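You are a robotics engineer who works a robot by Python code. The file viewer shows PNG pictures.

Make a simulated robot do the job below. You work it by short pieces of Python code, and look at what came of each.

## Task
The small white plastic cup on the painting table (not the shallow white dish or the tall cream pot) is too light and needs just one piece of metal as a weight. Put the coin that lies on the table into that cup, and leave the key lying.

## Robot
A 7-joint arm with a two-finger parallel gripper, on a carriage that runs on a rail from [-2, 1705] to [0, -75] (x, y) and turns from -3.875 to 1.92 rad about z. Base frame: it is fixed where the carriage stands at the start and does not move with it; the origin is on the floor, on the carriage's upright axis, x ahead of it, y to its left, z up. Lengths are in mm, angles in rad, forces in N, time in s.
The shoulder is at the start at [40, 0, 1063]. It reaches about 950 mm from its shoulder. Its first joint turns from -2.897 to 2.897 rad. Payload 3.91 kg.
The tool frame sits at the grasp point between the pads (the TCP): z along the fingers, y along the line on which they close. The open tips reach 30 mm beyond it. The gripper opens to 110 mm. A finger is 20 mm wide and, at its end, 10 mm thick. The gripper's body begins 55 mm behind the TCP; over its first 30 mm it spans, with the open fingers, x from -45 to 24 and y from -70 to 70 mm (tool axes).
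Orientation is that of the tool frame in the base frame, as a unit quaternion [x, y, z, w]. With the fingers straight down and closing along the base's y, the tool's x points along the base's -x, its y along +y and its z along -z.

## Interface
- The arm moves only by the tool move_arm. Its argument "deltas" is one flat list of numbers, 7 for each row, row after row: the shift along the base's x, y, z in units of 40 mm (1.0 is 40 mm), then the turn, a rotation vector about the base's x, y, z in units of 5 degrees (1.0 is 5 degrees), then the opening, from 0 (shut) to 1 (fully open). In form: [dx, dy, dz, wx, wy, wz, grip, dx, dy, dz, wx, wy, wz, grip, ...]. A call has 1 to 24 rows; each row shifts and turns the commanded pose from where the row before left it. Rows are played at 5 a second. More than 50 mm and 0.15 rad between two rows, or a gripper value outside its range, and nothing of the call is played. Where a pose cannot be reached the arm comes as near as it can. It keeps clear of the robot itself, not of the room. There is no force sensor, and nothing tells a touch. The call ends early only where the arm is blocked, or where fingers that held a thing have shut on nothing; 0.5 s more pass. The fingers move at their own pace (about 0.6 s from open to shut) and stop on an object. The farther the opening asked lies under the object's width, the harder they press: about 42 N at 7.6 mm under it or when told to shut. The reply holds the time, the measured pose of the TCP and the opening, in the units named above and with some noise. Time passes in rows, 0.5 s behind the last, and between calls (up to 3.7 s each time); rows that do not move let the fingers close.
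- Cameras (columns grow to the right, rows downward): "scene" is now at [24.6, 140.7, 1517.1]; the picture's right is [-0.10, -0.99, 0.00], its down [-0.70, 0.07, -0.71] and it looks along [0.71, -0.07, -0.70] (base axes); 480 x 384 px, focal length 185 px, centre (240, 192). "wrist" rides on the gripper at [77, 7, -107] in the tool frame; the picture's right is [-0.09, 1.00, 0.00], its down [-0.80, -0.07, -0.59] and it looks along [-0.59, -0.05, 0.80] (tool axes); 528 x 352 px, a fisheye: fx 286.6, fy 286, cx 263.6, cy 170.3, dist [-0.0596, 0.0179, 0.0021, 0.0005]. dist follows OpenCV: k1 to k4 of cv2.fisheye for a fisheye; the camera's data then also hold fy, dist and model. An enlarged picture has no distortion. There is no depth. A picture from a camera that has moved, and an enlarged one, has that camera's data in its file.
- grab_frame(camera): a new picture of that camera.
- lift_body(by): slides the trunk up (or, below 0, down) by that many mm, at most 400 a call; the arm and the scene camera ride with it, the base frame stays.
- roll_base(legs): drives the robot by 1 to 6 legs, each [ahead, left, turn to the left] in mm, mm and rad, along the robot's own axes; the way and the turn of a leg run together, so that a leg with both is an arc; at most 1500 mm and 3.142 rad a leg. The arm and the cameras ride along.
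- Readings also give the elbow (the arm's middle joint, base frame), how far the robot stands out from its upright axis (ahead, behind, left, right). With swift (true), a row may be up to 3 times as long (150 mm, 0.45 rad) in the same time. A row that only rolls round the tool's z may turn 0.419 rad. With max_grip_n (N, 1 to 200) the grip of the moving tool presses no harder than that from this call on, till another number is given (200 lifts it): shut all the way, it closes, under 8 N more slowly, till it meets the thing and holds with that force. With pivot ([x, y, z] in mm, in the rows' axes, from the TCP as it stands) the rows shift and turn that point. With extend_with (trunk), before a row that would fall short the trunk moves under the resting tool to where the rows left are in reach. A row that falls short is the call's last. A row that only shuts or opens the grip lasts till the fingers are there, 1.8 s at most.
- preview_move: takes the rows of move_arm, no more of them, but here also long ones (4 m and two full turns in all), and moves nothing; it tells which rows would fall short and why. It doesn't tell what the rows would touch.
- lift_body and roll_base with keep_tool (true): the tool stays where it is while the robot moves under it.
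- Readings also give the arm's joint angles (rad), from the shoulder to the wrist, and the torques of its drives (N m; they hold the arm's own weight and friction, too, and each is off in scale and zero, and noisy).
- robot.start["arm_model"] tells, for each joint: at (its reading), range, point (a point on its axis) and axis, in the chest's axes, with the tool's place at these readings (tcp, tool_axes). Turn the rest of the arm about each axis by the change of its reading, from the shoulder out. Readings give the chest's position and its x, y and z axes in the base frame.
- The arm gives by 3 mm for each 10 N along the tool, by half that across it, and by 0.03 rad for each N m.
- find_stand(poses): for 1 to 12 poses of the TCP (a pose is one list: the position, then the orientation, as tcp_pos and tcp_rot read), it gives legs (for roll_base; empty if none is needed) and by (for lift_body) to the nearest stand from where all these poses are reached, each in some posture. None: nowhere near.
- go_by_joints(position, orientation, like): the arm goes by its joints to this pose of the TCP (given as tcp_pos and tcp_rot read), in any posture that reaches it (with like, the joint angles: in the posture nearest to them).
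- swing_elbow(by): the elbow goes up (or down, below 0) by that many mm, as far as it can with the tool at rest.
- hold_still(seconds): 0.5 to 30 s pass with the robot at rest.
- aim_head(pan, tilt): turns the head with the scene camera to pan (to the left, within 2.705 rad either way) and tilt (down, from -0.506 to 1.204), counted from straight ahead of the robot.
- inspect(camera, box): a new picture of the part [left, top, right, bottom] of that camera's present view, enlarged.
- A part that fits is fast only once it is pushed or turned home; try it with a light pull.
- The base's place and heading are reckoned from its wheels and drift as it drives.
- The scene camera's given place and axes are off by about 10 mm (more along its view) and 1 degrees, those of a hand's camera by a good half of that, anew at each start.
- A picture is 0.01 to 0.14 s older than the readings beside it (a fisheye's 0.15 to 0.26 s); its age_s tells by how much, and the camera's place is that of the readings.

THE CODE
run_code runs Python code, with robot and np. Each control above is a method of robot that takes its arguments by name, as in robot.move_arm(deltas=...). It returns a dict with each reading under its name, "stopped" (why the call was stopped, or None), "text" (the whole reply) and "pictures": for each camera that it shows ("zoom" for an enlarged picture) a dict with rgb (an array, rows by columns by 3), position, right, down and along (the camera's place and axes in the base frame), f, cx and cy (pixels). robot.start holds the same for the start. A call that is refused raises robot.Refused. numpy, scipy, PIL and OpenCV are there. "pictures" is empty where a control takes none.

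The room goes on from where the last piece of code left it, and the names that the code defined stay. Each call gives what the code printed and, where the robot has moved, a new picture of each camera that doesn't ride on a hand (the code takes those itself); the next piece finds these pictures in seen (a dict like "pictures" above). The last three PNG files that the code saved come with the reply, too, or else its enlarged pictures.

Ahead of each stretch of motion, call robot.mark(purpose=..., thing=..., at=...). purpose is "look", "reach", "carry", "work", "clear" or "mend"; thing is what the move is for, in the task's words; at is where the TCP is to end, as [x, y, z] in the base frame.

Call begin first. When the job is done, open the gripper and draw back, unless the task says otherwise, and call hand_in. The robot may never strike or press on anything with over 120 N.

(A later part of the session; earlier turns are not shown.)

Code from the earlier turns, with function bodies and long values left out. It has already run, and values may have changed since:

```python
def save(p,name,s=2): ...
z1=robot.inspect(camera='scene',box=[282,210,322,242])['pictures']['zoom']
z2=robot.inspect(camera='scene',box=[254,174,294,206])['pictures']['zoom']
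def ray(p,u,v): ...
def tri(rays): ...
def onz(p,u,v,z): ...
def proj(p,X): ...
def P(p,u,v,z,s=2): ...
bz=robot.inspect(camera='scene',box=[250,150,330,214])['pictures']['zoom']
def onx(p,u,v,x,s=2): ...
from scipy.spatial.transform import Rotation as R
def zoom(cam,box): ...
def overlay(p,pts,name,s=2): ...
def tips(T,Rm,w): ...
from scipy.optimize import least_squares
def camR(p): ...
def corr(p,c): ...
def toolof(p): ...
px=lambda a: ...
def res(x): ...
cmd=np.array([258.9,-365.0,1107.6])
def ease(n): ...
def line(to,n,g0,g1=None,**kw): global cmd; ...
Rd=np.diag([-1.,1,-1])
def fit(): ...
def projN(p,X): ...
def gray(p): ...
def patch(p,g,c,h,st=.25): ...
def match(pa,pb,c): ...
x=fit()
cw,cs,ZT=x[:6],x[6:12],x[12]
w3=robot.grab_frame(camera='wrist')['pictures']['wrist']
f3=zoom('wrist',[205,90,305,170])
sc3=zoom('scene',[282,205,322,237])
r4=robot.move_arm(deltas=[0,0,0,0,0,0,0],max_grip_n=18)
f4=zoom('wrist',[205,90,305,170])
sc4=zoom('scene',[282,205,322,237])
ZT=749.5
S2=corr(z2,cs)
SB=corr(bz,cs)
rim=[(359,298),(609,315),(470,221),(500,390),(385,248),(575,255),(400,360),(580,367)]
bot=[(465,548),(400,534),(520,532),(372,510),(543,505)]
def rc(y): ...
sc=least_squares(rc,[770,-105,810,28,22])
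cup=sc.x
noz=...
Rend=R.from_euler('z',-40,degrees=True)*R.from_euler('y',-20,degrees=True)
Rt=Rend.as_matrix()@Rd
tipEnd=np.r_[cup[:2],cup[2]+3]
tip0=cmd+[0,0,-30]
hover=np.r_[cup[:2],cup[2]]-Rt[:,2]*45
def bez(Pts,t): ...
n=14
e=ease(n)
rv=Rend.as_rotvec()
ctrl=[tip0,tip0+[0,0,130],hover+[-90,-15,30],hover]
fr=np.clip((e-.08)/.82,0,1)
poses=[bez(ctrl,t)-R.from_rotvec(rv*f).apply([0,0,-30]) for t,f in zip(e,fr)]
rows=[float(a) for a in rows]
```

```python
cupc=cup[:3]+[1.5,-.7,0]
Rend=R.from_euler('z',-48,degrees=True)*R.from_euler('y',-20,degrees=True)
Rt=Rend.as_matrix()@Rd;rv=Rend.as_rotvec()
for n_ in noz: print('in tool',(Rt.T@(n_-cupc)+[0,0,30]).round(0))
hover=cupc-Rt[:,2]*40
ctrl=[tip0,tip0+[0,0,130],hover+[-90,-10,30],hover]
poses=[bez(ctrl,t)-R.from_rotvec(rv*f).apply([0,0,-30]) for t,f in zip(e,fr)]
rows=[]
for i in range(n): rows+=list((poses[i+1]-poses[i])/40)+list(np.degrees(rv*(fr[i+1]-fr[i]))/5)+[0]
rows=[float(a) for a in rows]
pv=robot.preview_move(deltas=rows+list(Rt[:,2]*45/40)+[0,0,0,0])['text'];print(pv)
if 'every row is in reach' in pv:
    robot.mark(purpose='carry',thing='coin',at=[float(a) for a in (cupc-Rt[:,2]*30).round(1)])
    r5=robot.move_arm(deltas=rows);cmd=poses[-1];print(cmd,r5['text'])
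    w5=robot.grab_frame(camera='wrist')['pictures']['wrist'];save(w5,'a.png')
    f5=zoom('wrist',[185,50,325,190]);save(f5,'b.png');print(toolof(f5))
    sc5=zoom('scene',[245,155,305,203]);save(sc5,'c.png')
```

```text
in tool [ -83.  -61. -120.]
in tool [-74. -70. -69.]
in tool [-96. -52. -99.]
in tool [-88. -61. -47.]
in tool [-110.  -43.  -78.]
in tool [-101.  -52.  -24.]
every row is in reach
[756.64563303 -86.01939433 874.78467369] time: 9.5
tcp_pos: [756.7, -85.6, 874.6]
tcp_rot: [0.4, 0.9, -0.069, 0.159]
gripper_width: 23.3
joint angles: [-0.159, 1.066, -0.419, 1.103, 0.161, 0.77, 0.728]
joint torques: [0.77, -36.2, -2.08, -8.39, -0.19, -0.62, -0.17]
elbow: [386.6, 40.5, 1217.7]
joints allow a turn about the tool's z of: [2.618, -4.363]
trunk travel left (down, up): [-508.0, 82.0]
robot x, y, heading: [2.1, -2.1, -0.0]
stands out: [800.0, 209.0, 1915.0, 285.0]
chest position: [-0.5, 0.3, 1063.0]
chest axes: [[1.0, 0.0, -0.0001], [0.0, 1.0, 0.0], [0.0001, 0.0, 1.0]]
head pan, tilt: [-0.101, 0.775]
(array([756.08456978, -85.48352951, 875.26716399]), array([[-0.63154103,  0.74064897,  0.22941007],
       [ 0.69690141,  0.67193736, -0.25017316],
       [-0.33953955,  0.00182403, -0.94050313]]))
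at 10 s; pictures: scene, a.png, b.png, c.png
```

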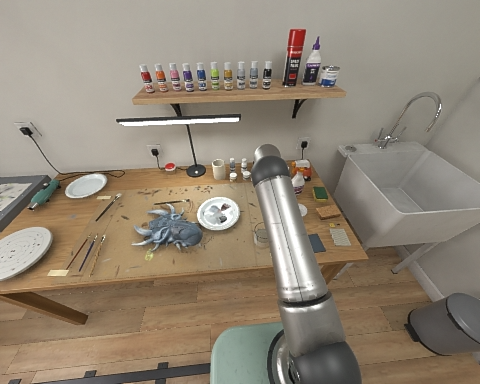

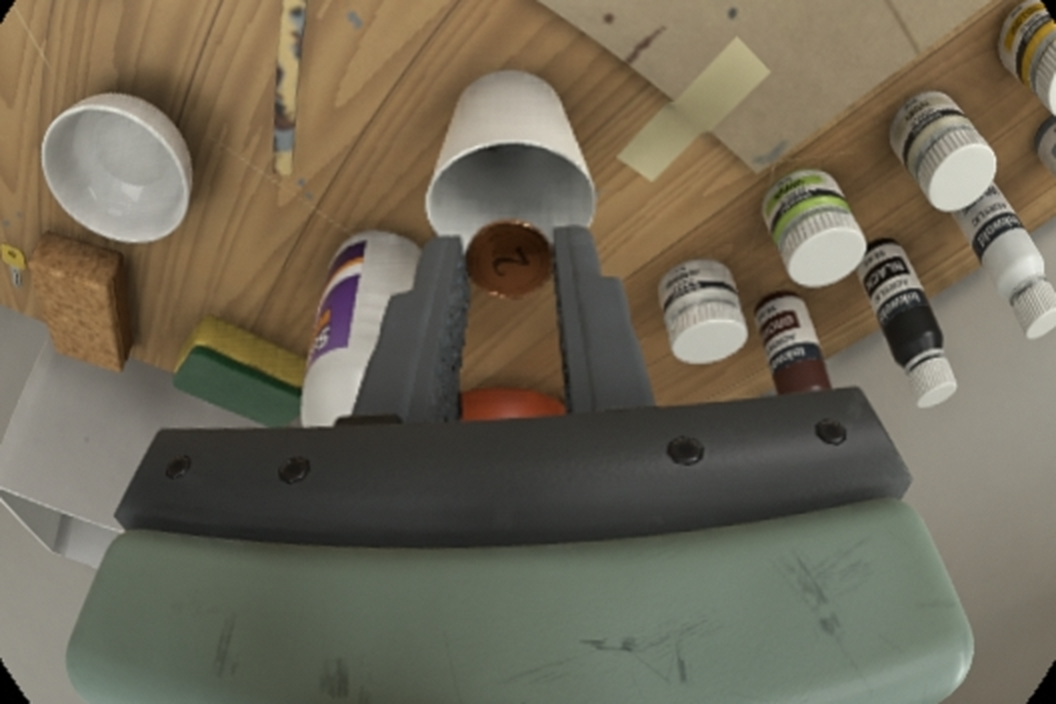

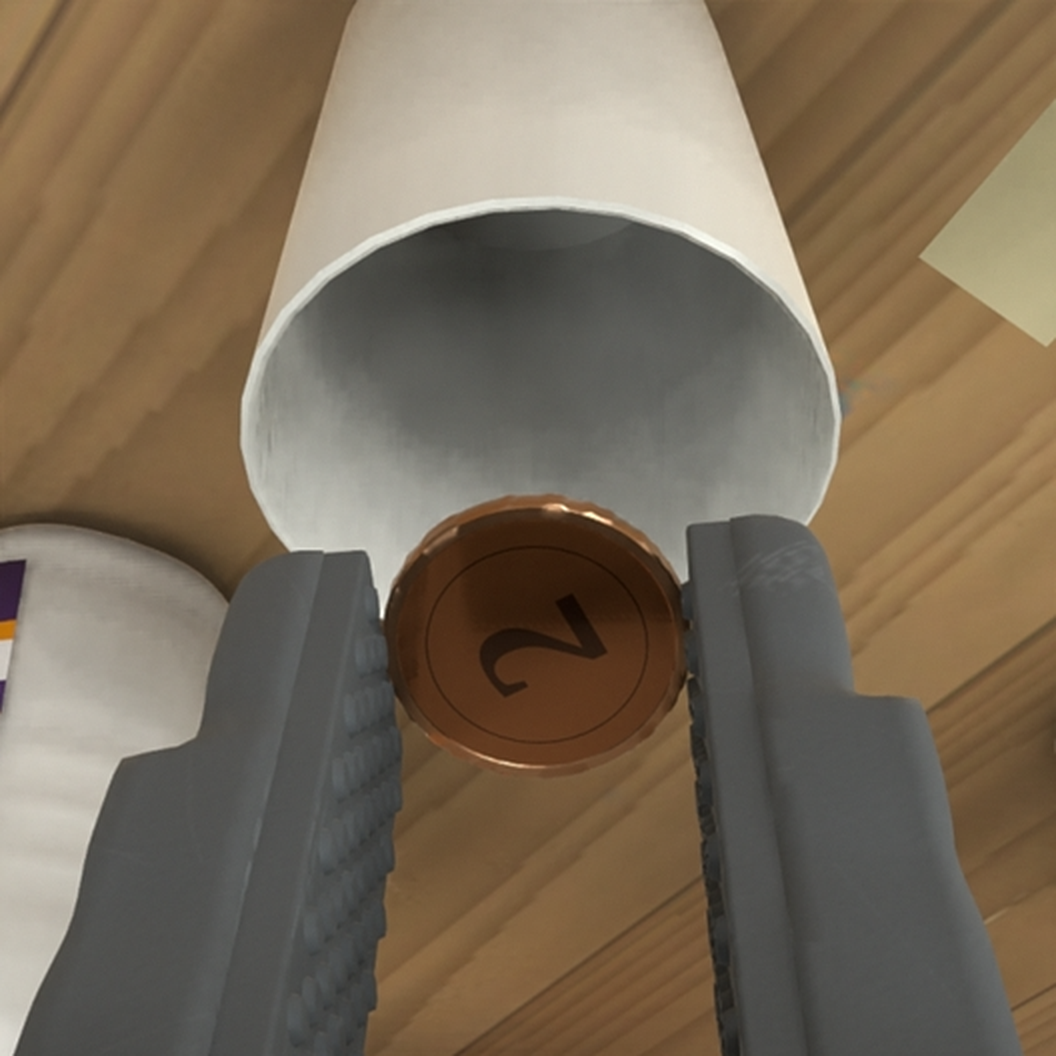

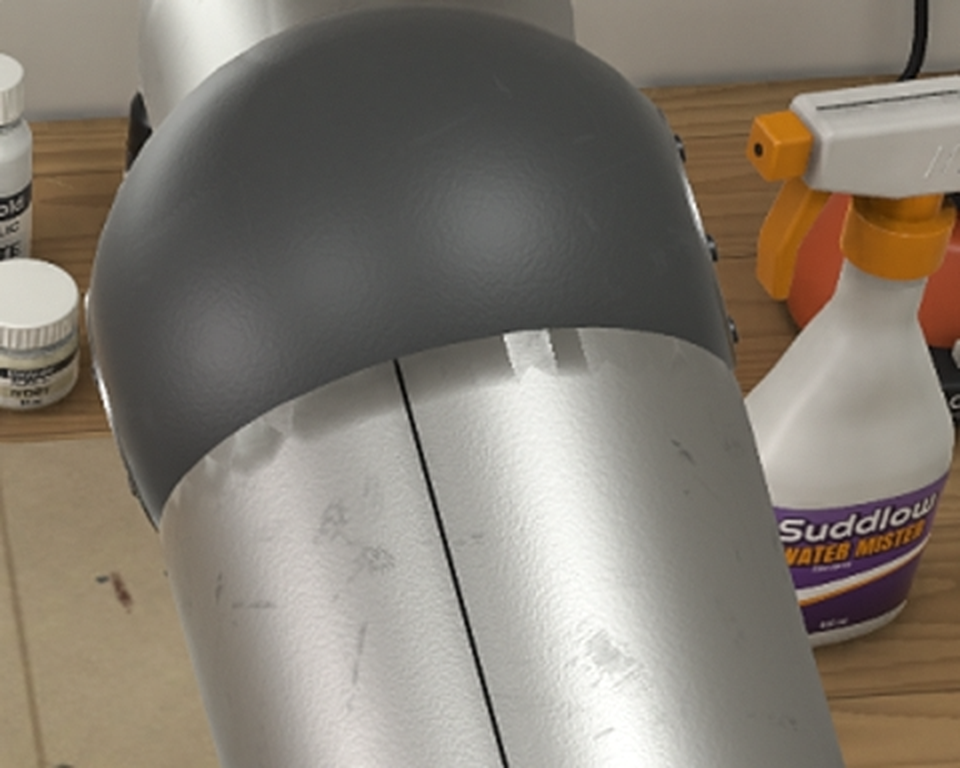

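```python
F5=corr(f5,cw);W5=corr(w5,cw)
rimw=[(540,197),(240,428),(840,420),(256,350),(826,358),(300,285),(780,283),(375,236),(690,224),(255,500),(826,492),(288,548)]
botw=[(508,70),(480,77),(538,78),(464,91),(552,91)]
def rc2(y): return [np.linalg.norm(P(F5,u,v,y[2])[:2]-y[:2])-y[3] for u,v in rimw]+[np.linalg.norm(P(W5,u,v,ZT)[:2]-y[:2])-y[4] for u,v in botw]
s2=least_squares(rc2,cup);print(s2.x.round(1),s2.fun.round(1))
s3=least_squares(lambda y:rc2(y[:5])+rc(y[:5]+np.r_[y[5:7],0,0,0])+list((y[5:7]-[-1.5,.7])/3),np.r_[cup,0,0]);print(s3.x.round(1),s3.fun.round(1))
T,Rm=toolof(f5)
def intool(u,v,xx):
    o,d=ray(F5,*px((u,v)));o=Rm.T@(o-T);d=Rm.T@d;return o+d*(xx-o[0])/d[0]
for uv in [(235,592),(198,738),(120,760),(828,555),(855,693),(922,702)]: print(uv,intool(*uv,8).round(1))
print('tip',T+Rm@[0,0,30])
overlay(F5,[np.r_[s3.x[0]+s3.x[3]*np.cos(a),s3.x[1]+s3.x[3]*np.sin(a),s3.x[2]] for a in np.linspace(0,6.28,40)],'a.png')
```

```text
[ 771.3 -102.8  810.6   28.7   20.8] [-0.2 -0.2  0.2 -0.1 -0.   0.1  0.3 -0.2  0.1 -0.   0.3 -0.3 -0.   0.3 -0.4  0.5 -0.5]
[ 772.  -103.6  809.4   28.9   21.6   -1.2    0.6] [-0.2 -0.1  0.2 -0.1  0.   0.1  0.3 -0.2  0.1 -0.   0.3 -0.2  0.2  0.4 -0.3  0.3 -0.7 -0.2  0.1  0.1  0.2 -0.5  0.2 -0.2  0.1 -0.5  0.4 -0.5  0.6
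  0.2  0.1 -0. ]
(235, 592) [  8.  -22.9  27.8]
(198, 738) [  8.  -22.3   5.9]
(120, 760) [  8.  -27.3   3.7]
(828, 555) [ 8.  23.  26.3]
(855, 693) [ 8.  22.6  5.3]
(922, 702) [ 8.  26.9  3.5]
tip [762.96687184 -92.98872418 847.05206995]
at 10 s; pictures: a.png
```

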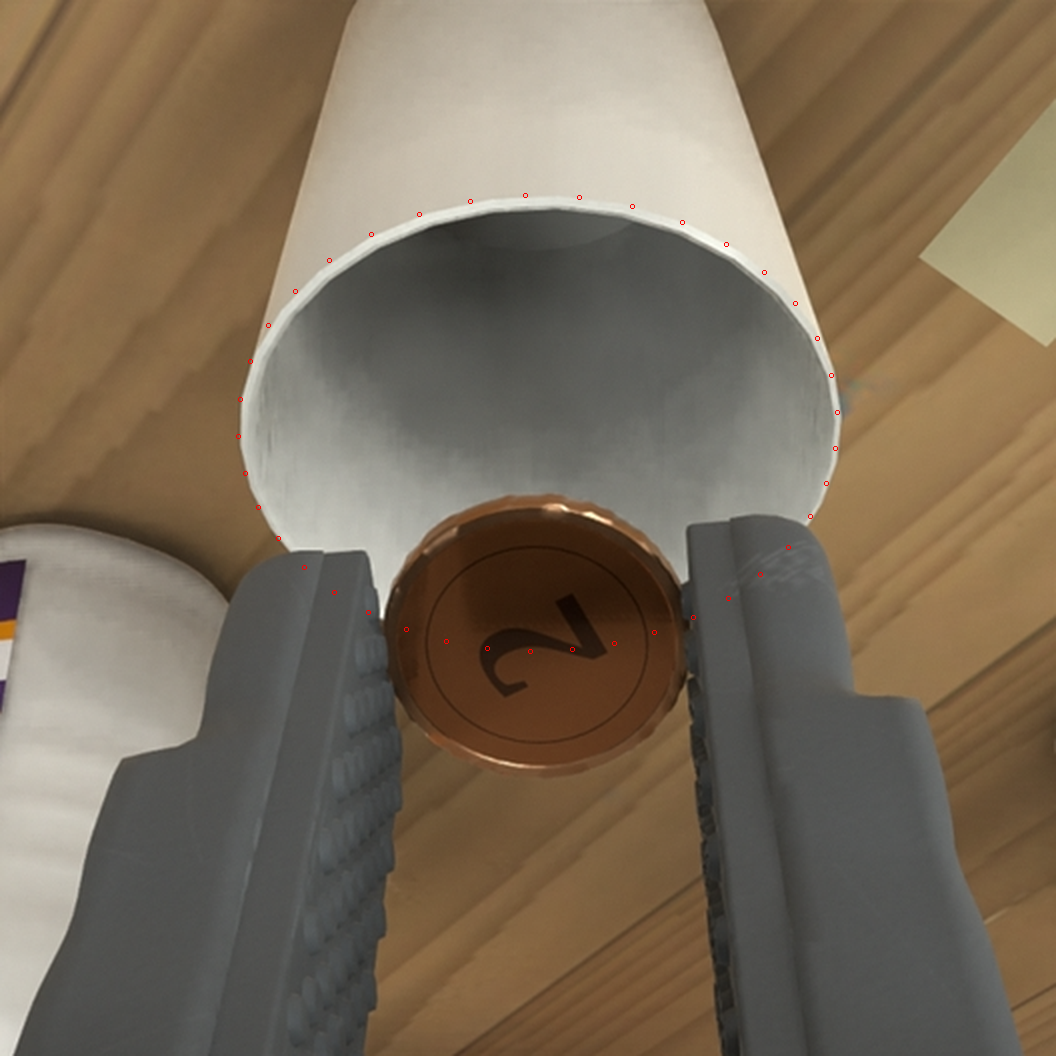

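```python
goal=np.array([772,-103.7,812.5])-Rt[:,2]*30
robot.mark(purpose='carry',thing='coin',at=[float(a) for a in goal.round(1)])
r6=line(goal,4,0)
f6=zoom('wrist',[185,50,325,190]);T,Rm=toolof(f6);print('tip',T+Rm@[0,0,30])
ring=[np.r_[s3.x[0]+s3.x[3]*np.cos(a),s3.x[1]+s3.x[3]*np.sin(a),s3.x[2]] for a in np.linspace(0,6.28,40)]
overlay(corr(f6,cw),ring+[s3.x[:3]],'a.png')
```

```text
time: 10.6
tcp_pos: [763.9, -96.6, 840.1]
tcp_rot: [0.4, 0.9, -0.069, 0.159]
gripper_width: 23.3
joint angles: [-0.126, 1.145, -0.405, 1.042, 0.168, 0.747, 0.723]
joint torques: [0.72, -37.02, -1.95, -8.24, -0.17, -0.62, -0.16]
elbow: [397.2, 32.5, 1188.0]
joints allow a turn about the tool's z of: [2.618, -4.189]
trunk travel left (down, up): [-508.0, 82.0]
robot x, y, heading: [2.1, -2.1, -0.0]
stands out: [809.0, 209.0, 1915.0, 285.0]
chest position: [-0.6, 0.3, 1063.0]
chest axes: [[1.0, 0.0, -0.0001], [0.0, 1.0, 0.0], [0.0001, 0.0, 1.0]]
head pan, tilt: [-0.101, 0.775]
tip [ 772.44270095 -102.98622614  812.12567798]
at 11 s; pictures: scene, a.png
```

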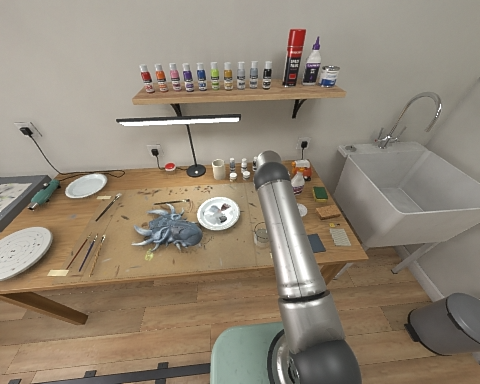

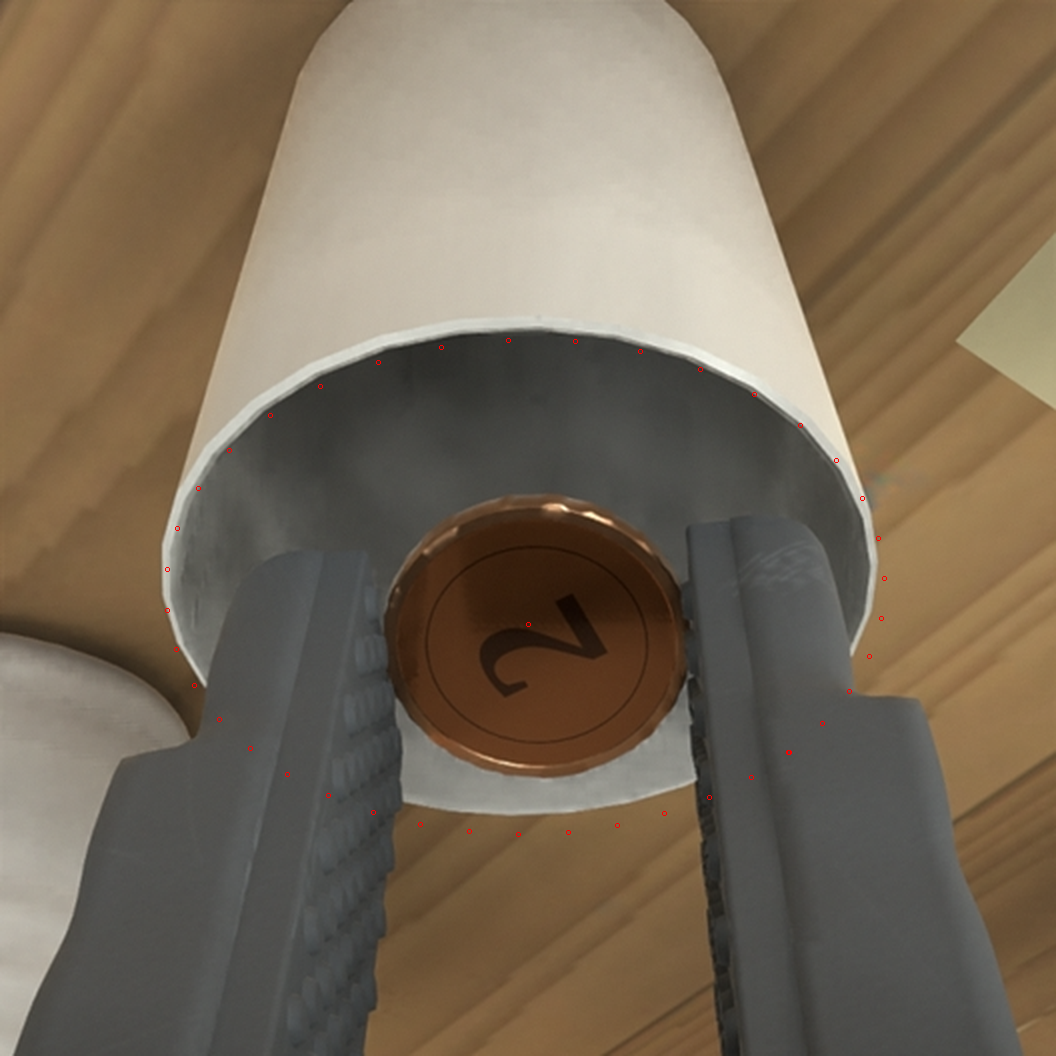

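```python
n=7;e=ease(n);tipc=cmd+Rt[:,2]*30
Rb=R.from_euler('z',-48,degrees=True)*R.from_euler('y',-10,degrees=True)
rv2=(Rb*Rend.inv()).as_rotvec();fr2=np.clip((e-.3)/.7,0,1)
ps=[tipc+np.array([0,0,130])*t-(R.from_rotvec(rv2*f)*Rend).apply([0,0,-30]) for t,f in zip(e,fr2)]
g=[.265,.265,.3,.36,.42,.48,.5]
up=[]
for i in range(n): up+=list((ps[i+1]-ps[i])/40)+list(np.degrees(rv2*(fr2[i+1]-fr2[i]))/5)+[g[i]]
up=[float(a) for a in up]
pv=robot.preview_move(deltas=up)['text'];print(pv)
robot.mark(purpose='clear',thing='coin',at=[float(a) for a in ps[-1].round(1)])
r7=robot.move_arm(deltas=[0,0,0,0,0,0,.265]);print(r7['text'])
f7=zoom('wrist',[185,50,325,190]);save(f7,'a.png',1.5)
if 'every row is in reach' in pv and r7['gripper_width']>27:
    r8=robot.move_arm(deltas=up);cmd=ps[-1];print(r8['text'])
    w8=robot.grab_frame(camera='wrist')['pictures']['wrist'];save(w8,'b.png')
    u,v=proj(corr(w8,cw),[772,-103.5,795])
    f8=zoom('wrist',[u-45,max(0,v-45),u+45,v+45]);overlay(corr(f8,cw),ring,'c.png')
```

```text
every row is in reach
time: 11.2
tcp_pos: [764.2, -95.8, 839.7]
tcp_rot: [0.4, 0.9, -0.069, 0.159]
gripper_width: 29.3
joint angles: [-0.127, 1.143, -0.405, 1.045, 0.168, 0.745, 0.723]
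joint torques: [0.37, -36.3, -2.11, -8.28, -0.22, -0.59, -0.09]
elbow: [398.3, 34.7, 1187.0]
joints allow a turn about the tool's z of: [2.618, -4.189]
trunk travel left (down, up): [-508.0, 82.0]
robot x, y, heading: [2.1, -2.1, -0.0]
stands out: [808.0, 209.0, 1915.0, 285.0]
chest position: [-0.6, 0.3, 1063.0]
chest axes: [[1.0, 0.0, 0.0], [0.0, 1.0, 0.0], [0.0, 0.0, 1.0]]
head pan, tilt: [-0.101, 0.775]
time: 13.2
tcp_pos: [766.7, -100.4, 971.3]
tcp_rot: [0.407, 0.909, -0.037, 0.079]
gripper_width: 55.3
joint angles: [-0.019, 1.07, -0.346, 0.75, 0.199, 1.22, 0.651]
joint torques: [0.84, -37.23, -1.25, -8.94, -0.17, -0.43, -0.1]
elbow: [392.2, -3.8, 1214.9]
joints allow a turn about the tool's z of: [2.443, -3.84]
trunk travel left (down, up): [-508.0, 82.0]
robot x, y, heading: [2.1, -2.1, -0.0]
stands out: [818.0, 209.0, 1915.0, 285.0]
chest position: [-0.6, 0.3, 1063.0]
chest axes: [[1.0, 0.0, 0.0], [0.0, 1.0, 0.0], [0.0, 0.0, 1.0]]
head pan, tilt: [-0.101, 0.775]
at 13 s; pictures: scene, a.png, b.png, c.png
```

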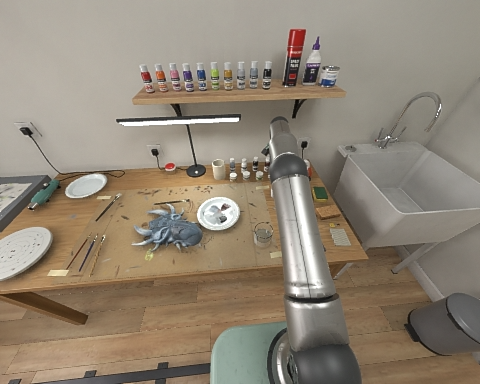

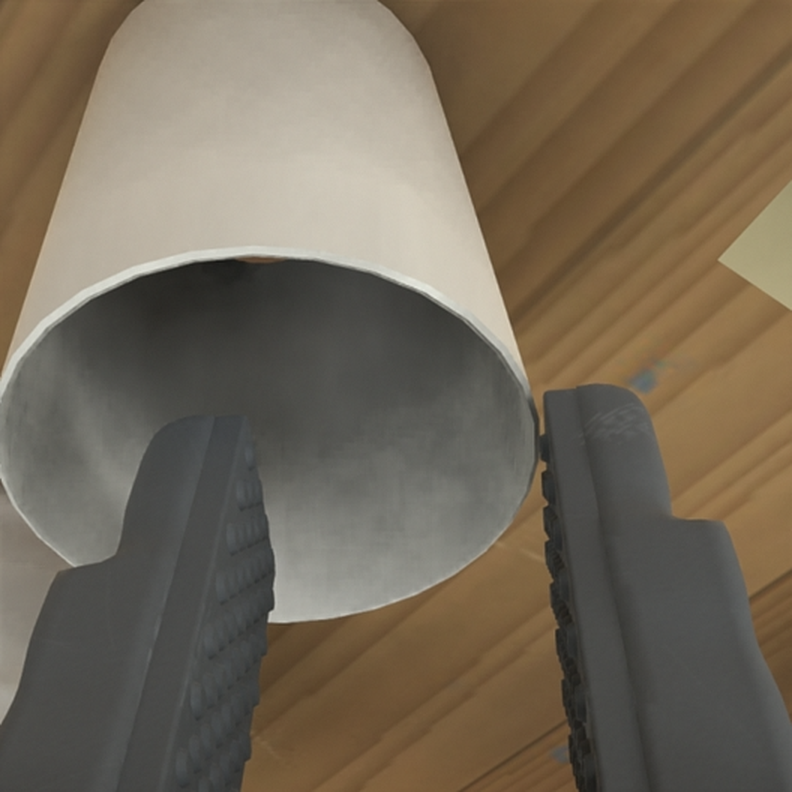

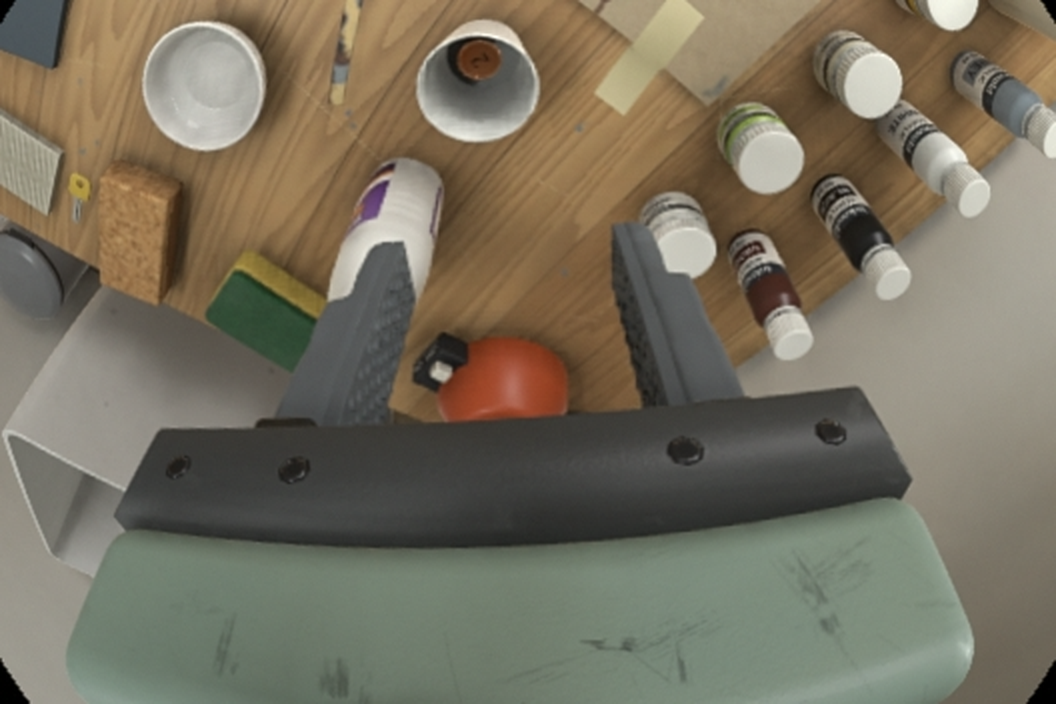

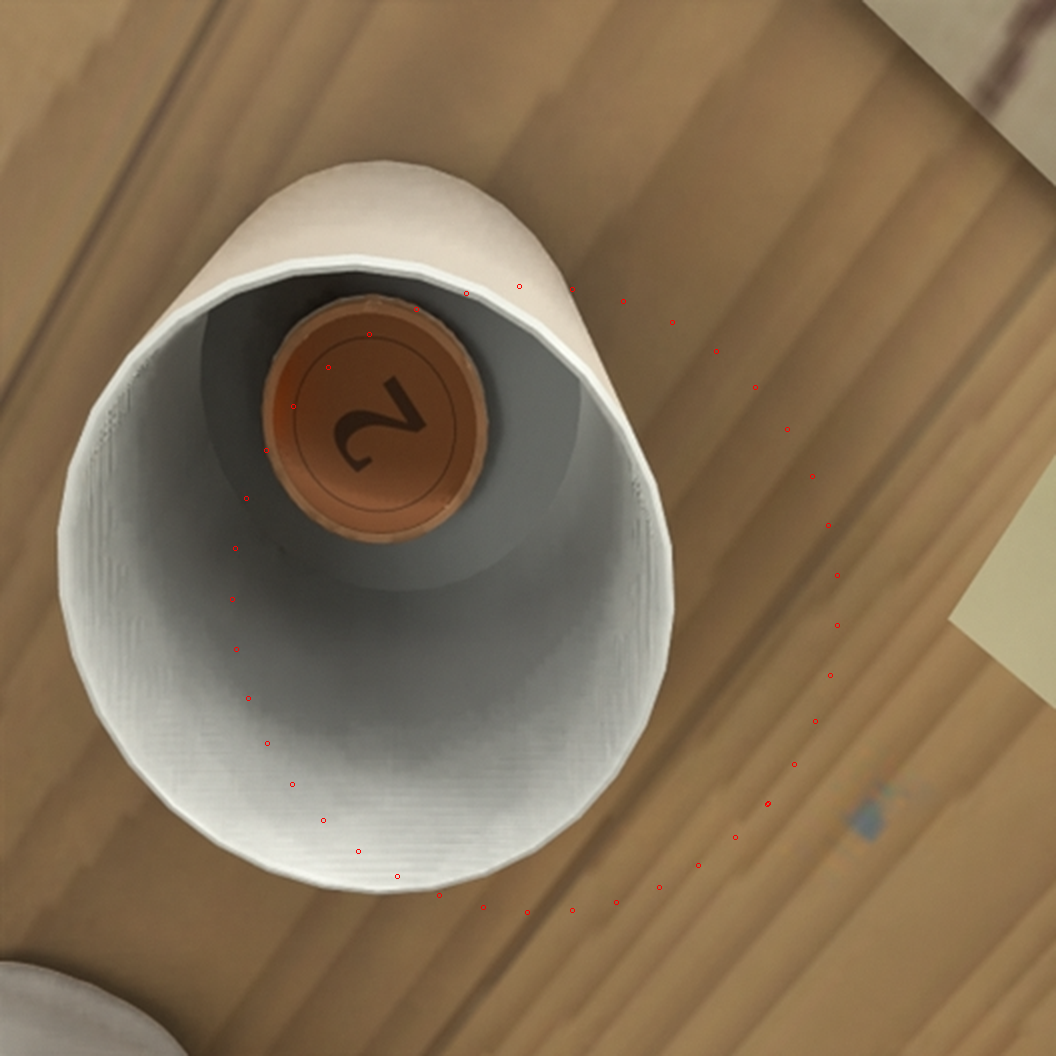

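```python
F8=corr(f8,cw)
q=np.array([P(F8,u,v,809.5)[:2] for u,v in[(57,555),(674,595),(355,254),(385,893)]]);print('cup now',q.mean(0),np.linalg.norm(q.mean(0)-s3.x[:2]))
robot.mark(purpose='clear',thing='small white plastic cup',at=[570,-190,1000])
r9=line([570,-190,1000],8,.5,1)
e1=zoom('scene',[240,160,360,256]);save(e1,'a.png')
w9=robot.grab_frame(camera='wrist')['pictures']['wrist'];save(w9,'b.png')
```

```text
cup now [ 757.35730742 -110.28103797] 16.080816658767723
time: 15.3
tcp_pos: [570.7, -189.4, 998.0]
tcp_rot: [0.405, 0.91, -0.036, 0.081]
gripper_width: 110.1
joint angles: [0.028, 0.529, -0.38, 1.682, 0.148, 0.81, 0.398]
joint torques: [1.31, -25.21, -1.05, -9.07, -0.1, -0.26, -0.13]
elbow: [262.8, -19.6, 1374.4]
joints allow a turn about the tool's z of: [3.316, -4.189]
trunk travel left (down, up): [-508.0, 82.0]
robot x, y, heading: [2.1, -2.1, -0.0]
stands out: [630.0, 209.0, 1915.0, 285.0]
chest position: [-0.5, 0.3, 1063.0]
chest axes: [[1.0, 0.0, -0.0001], [0.0, 1.0, 0.0], [0.0001, 0.0, 1.0]]
head pan, tilt: [-0.101, 0.775]
at 15 s; pictures: scene, a.png, b.png
```

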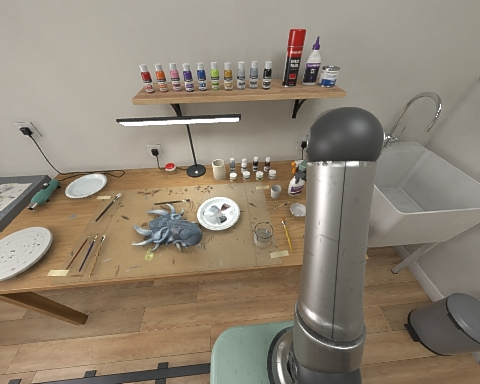

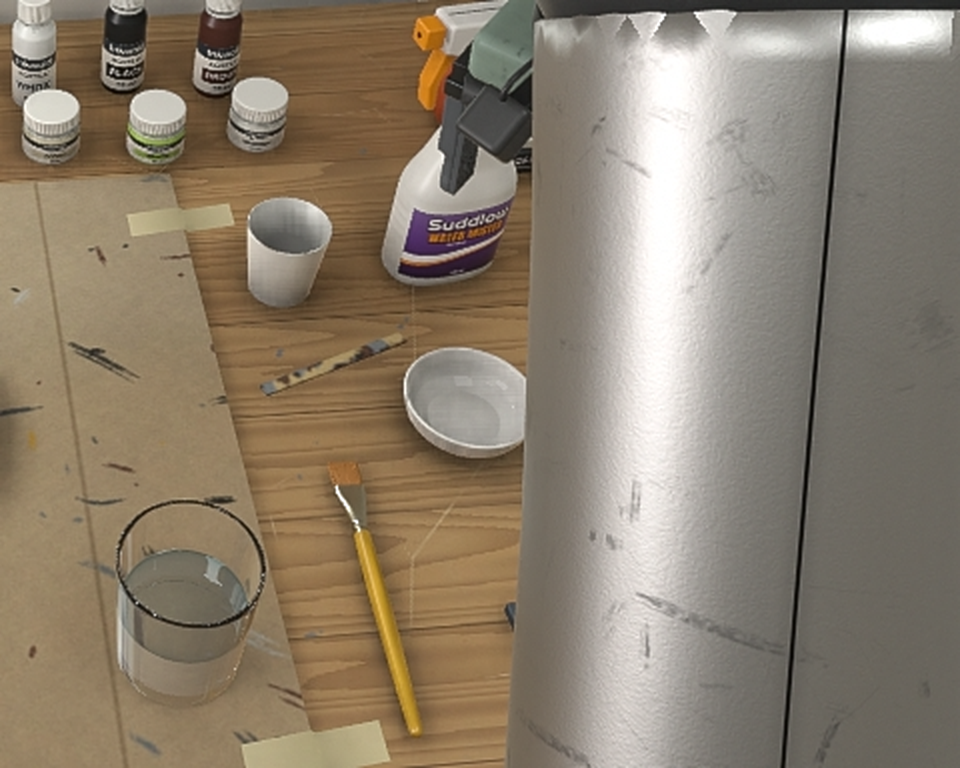

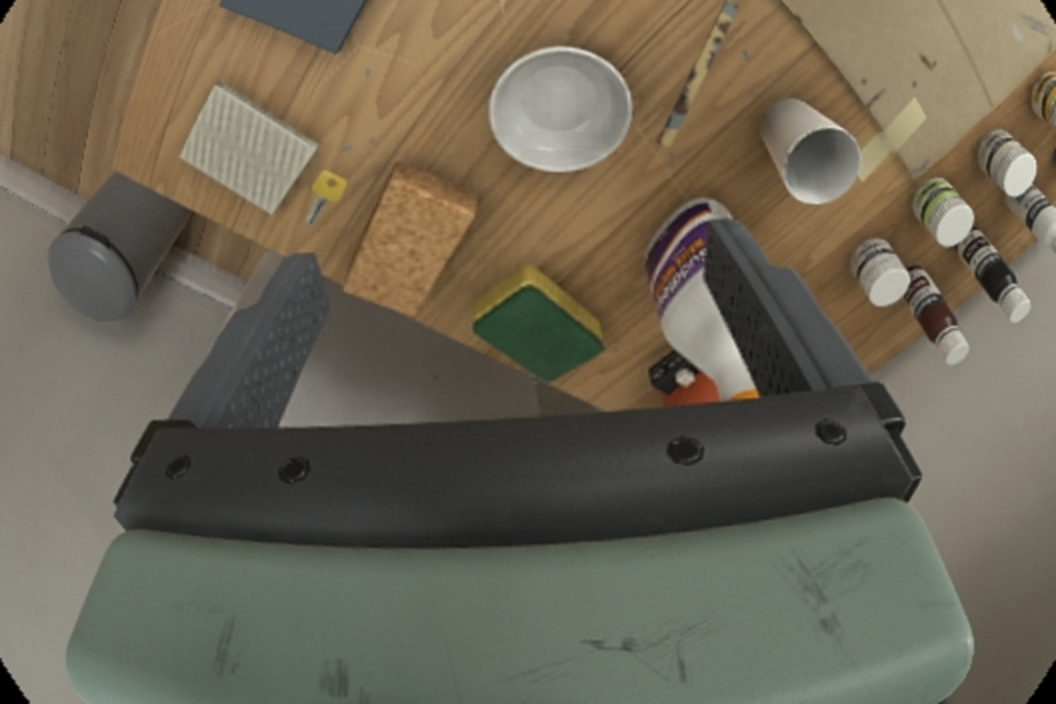

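Request:
hand_in()

```text
Handed in.
```

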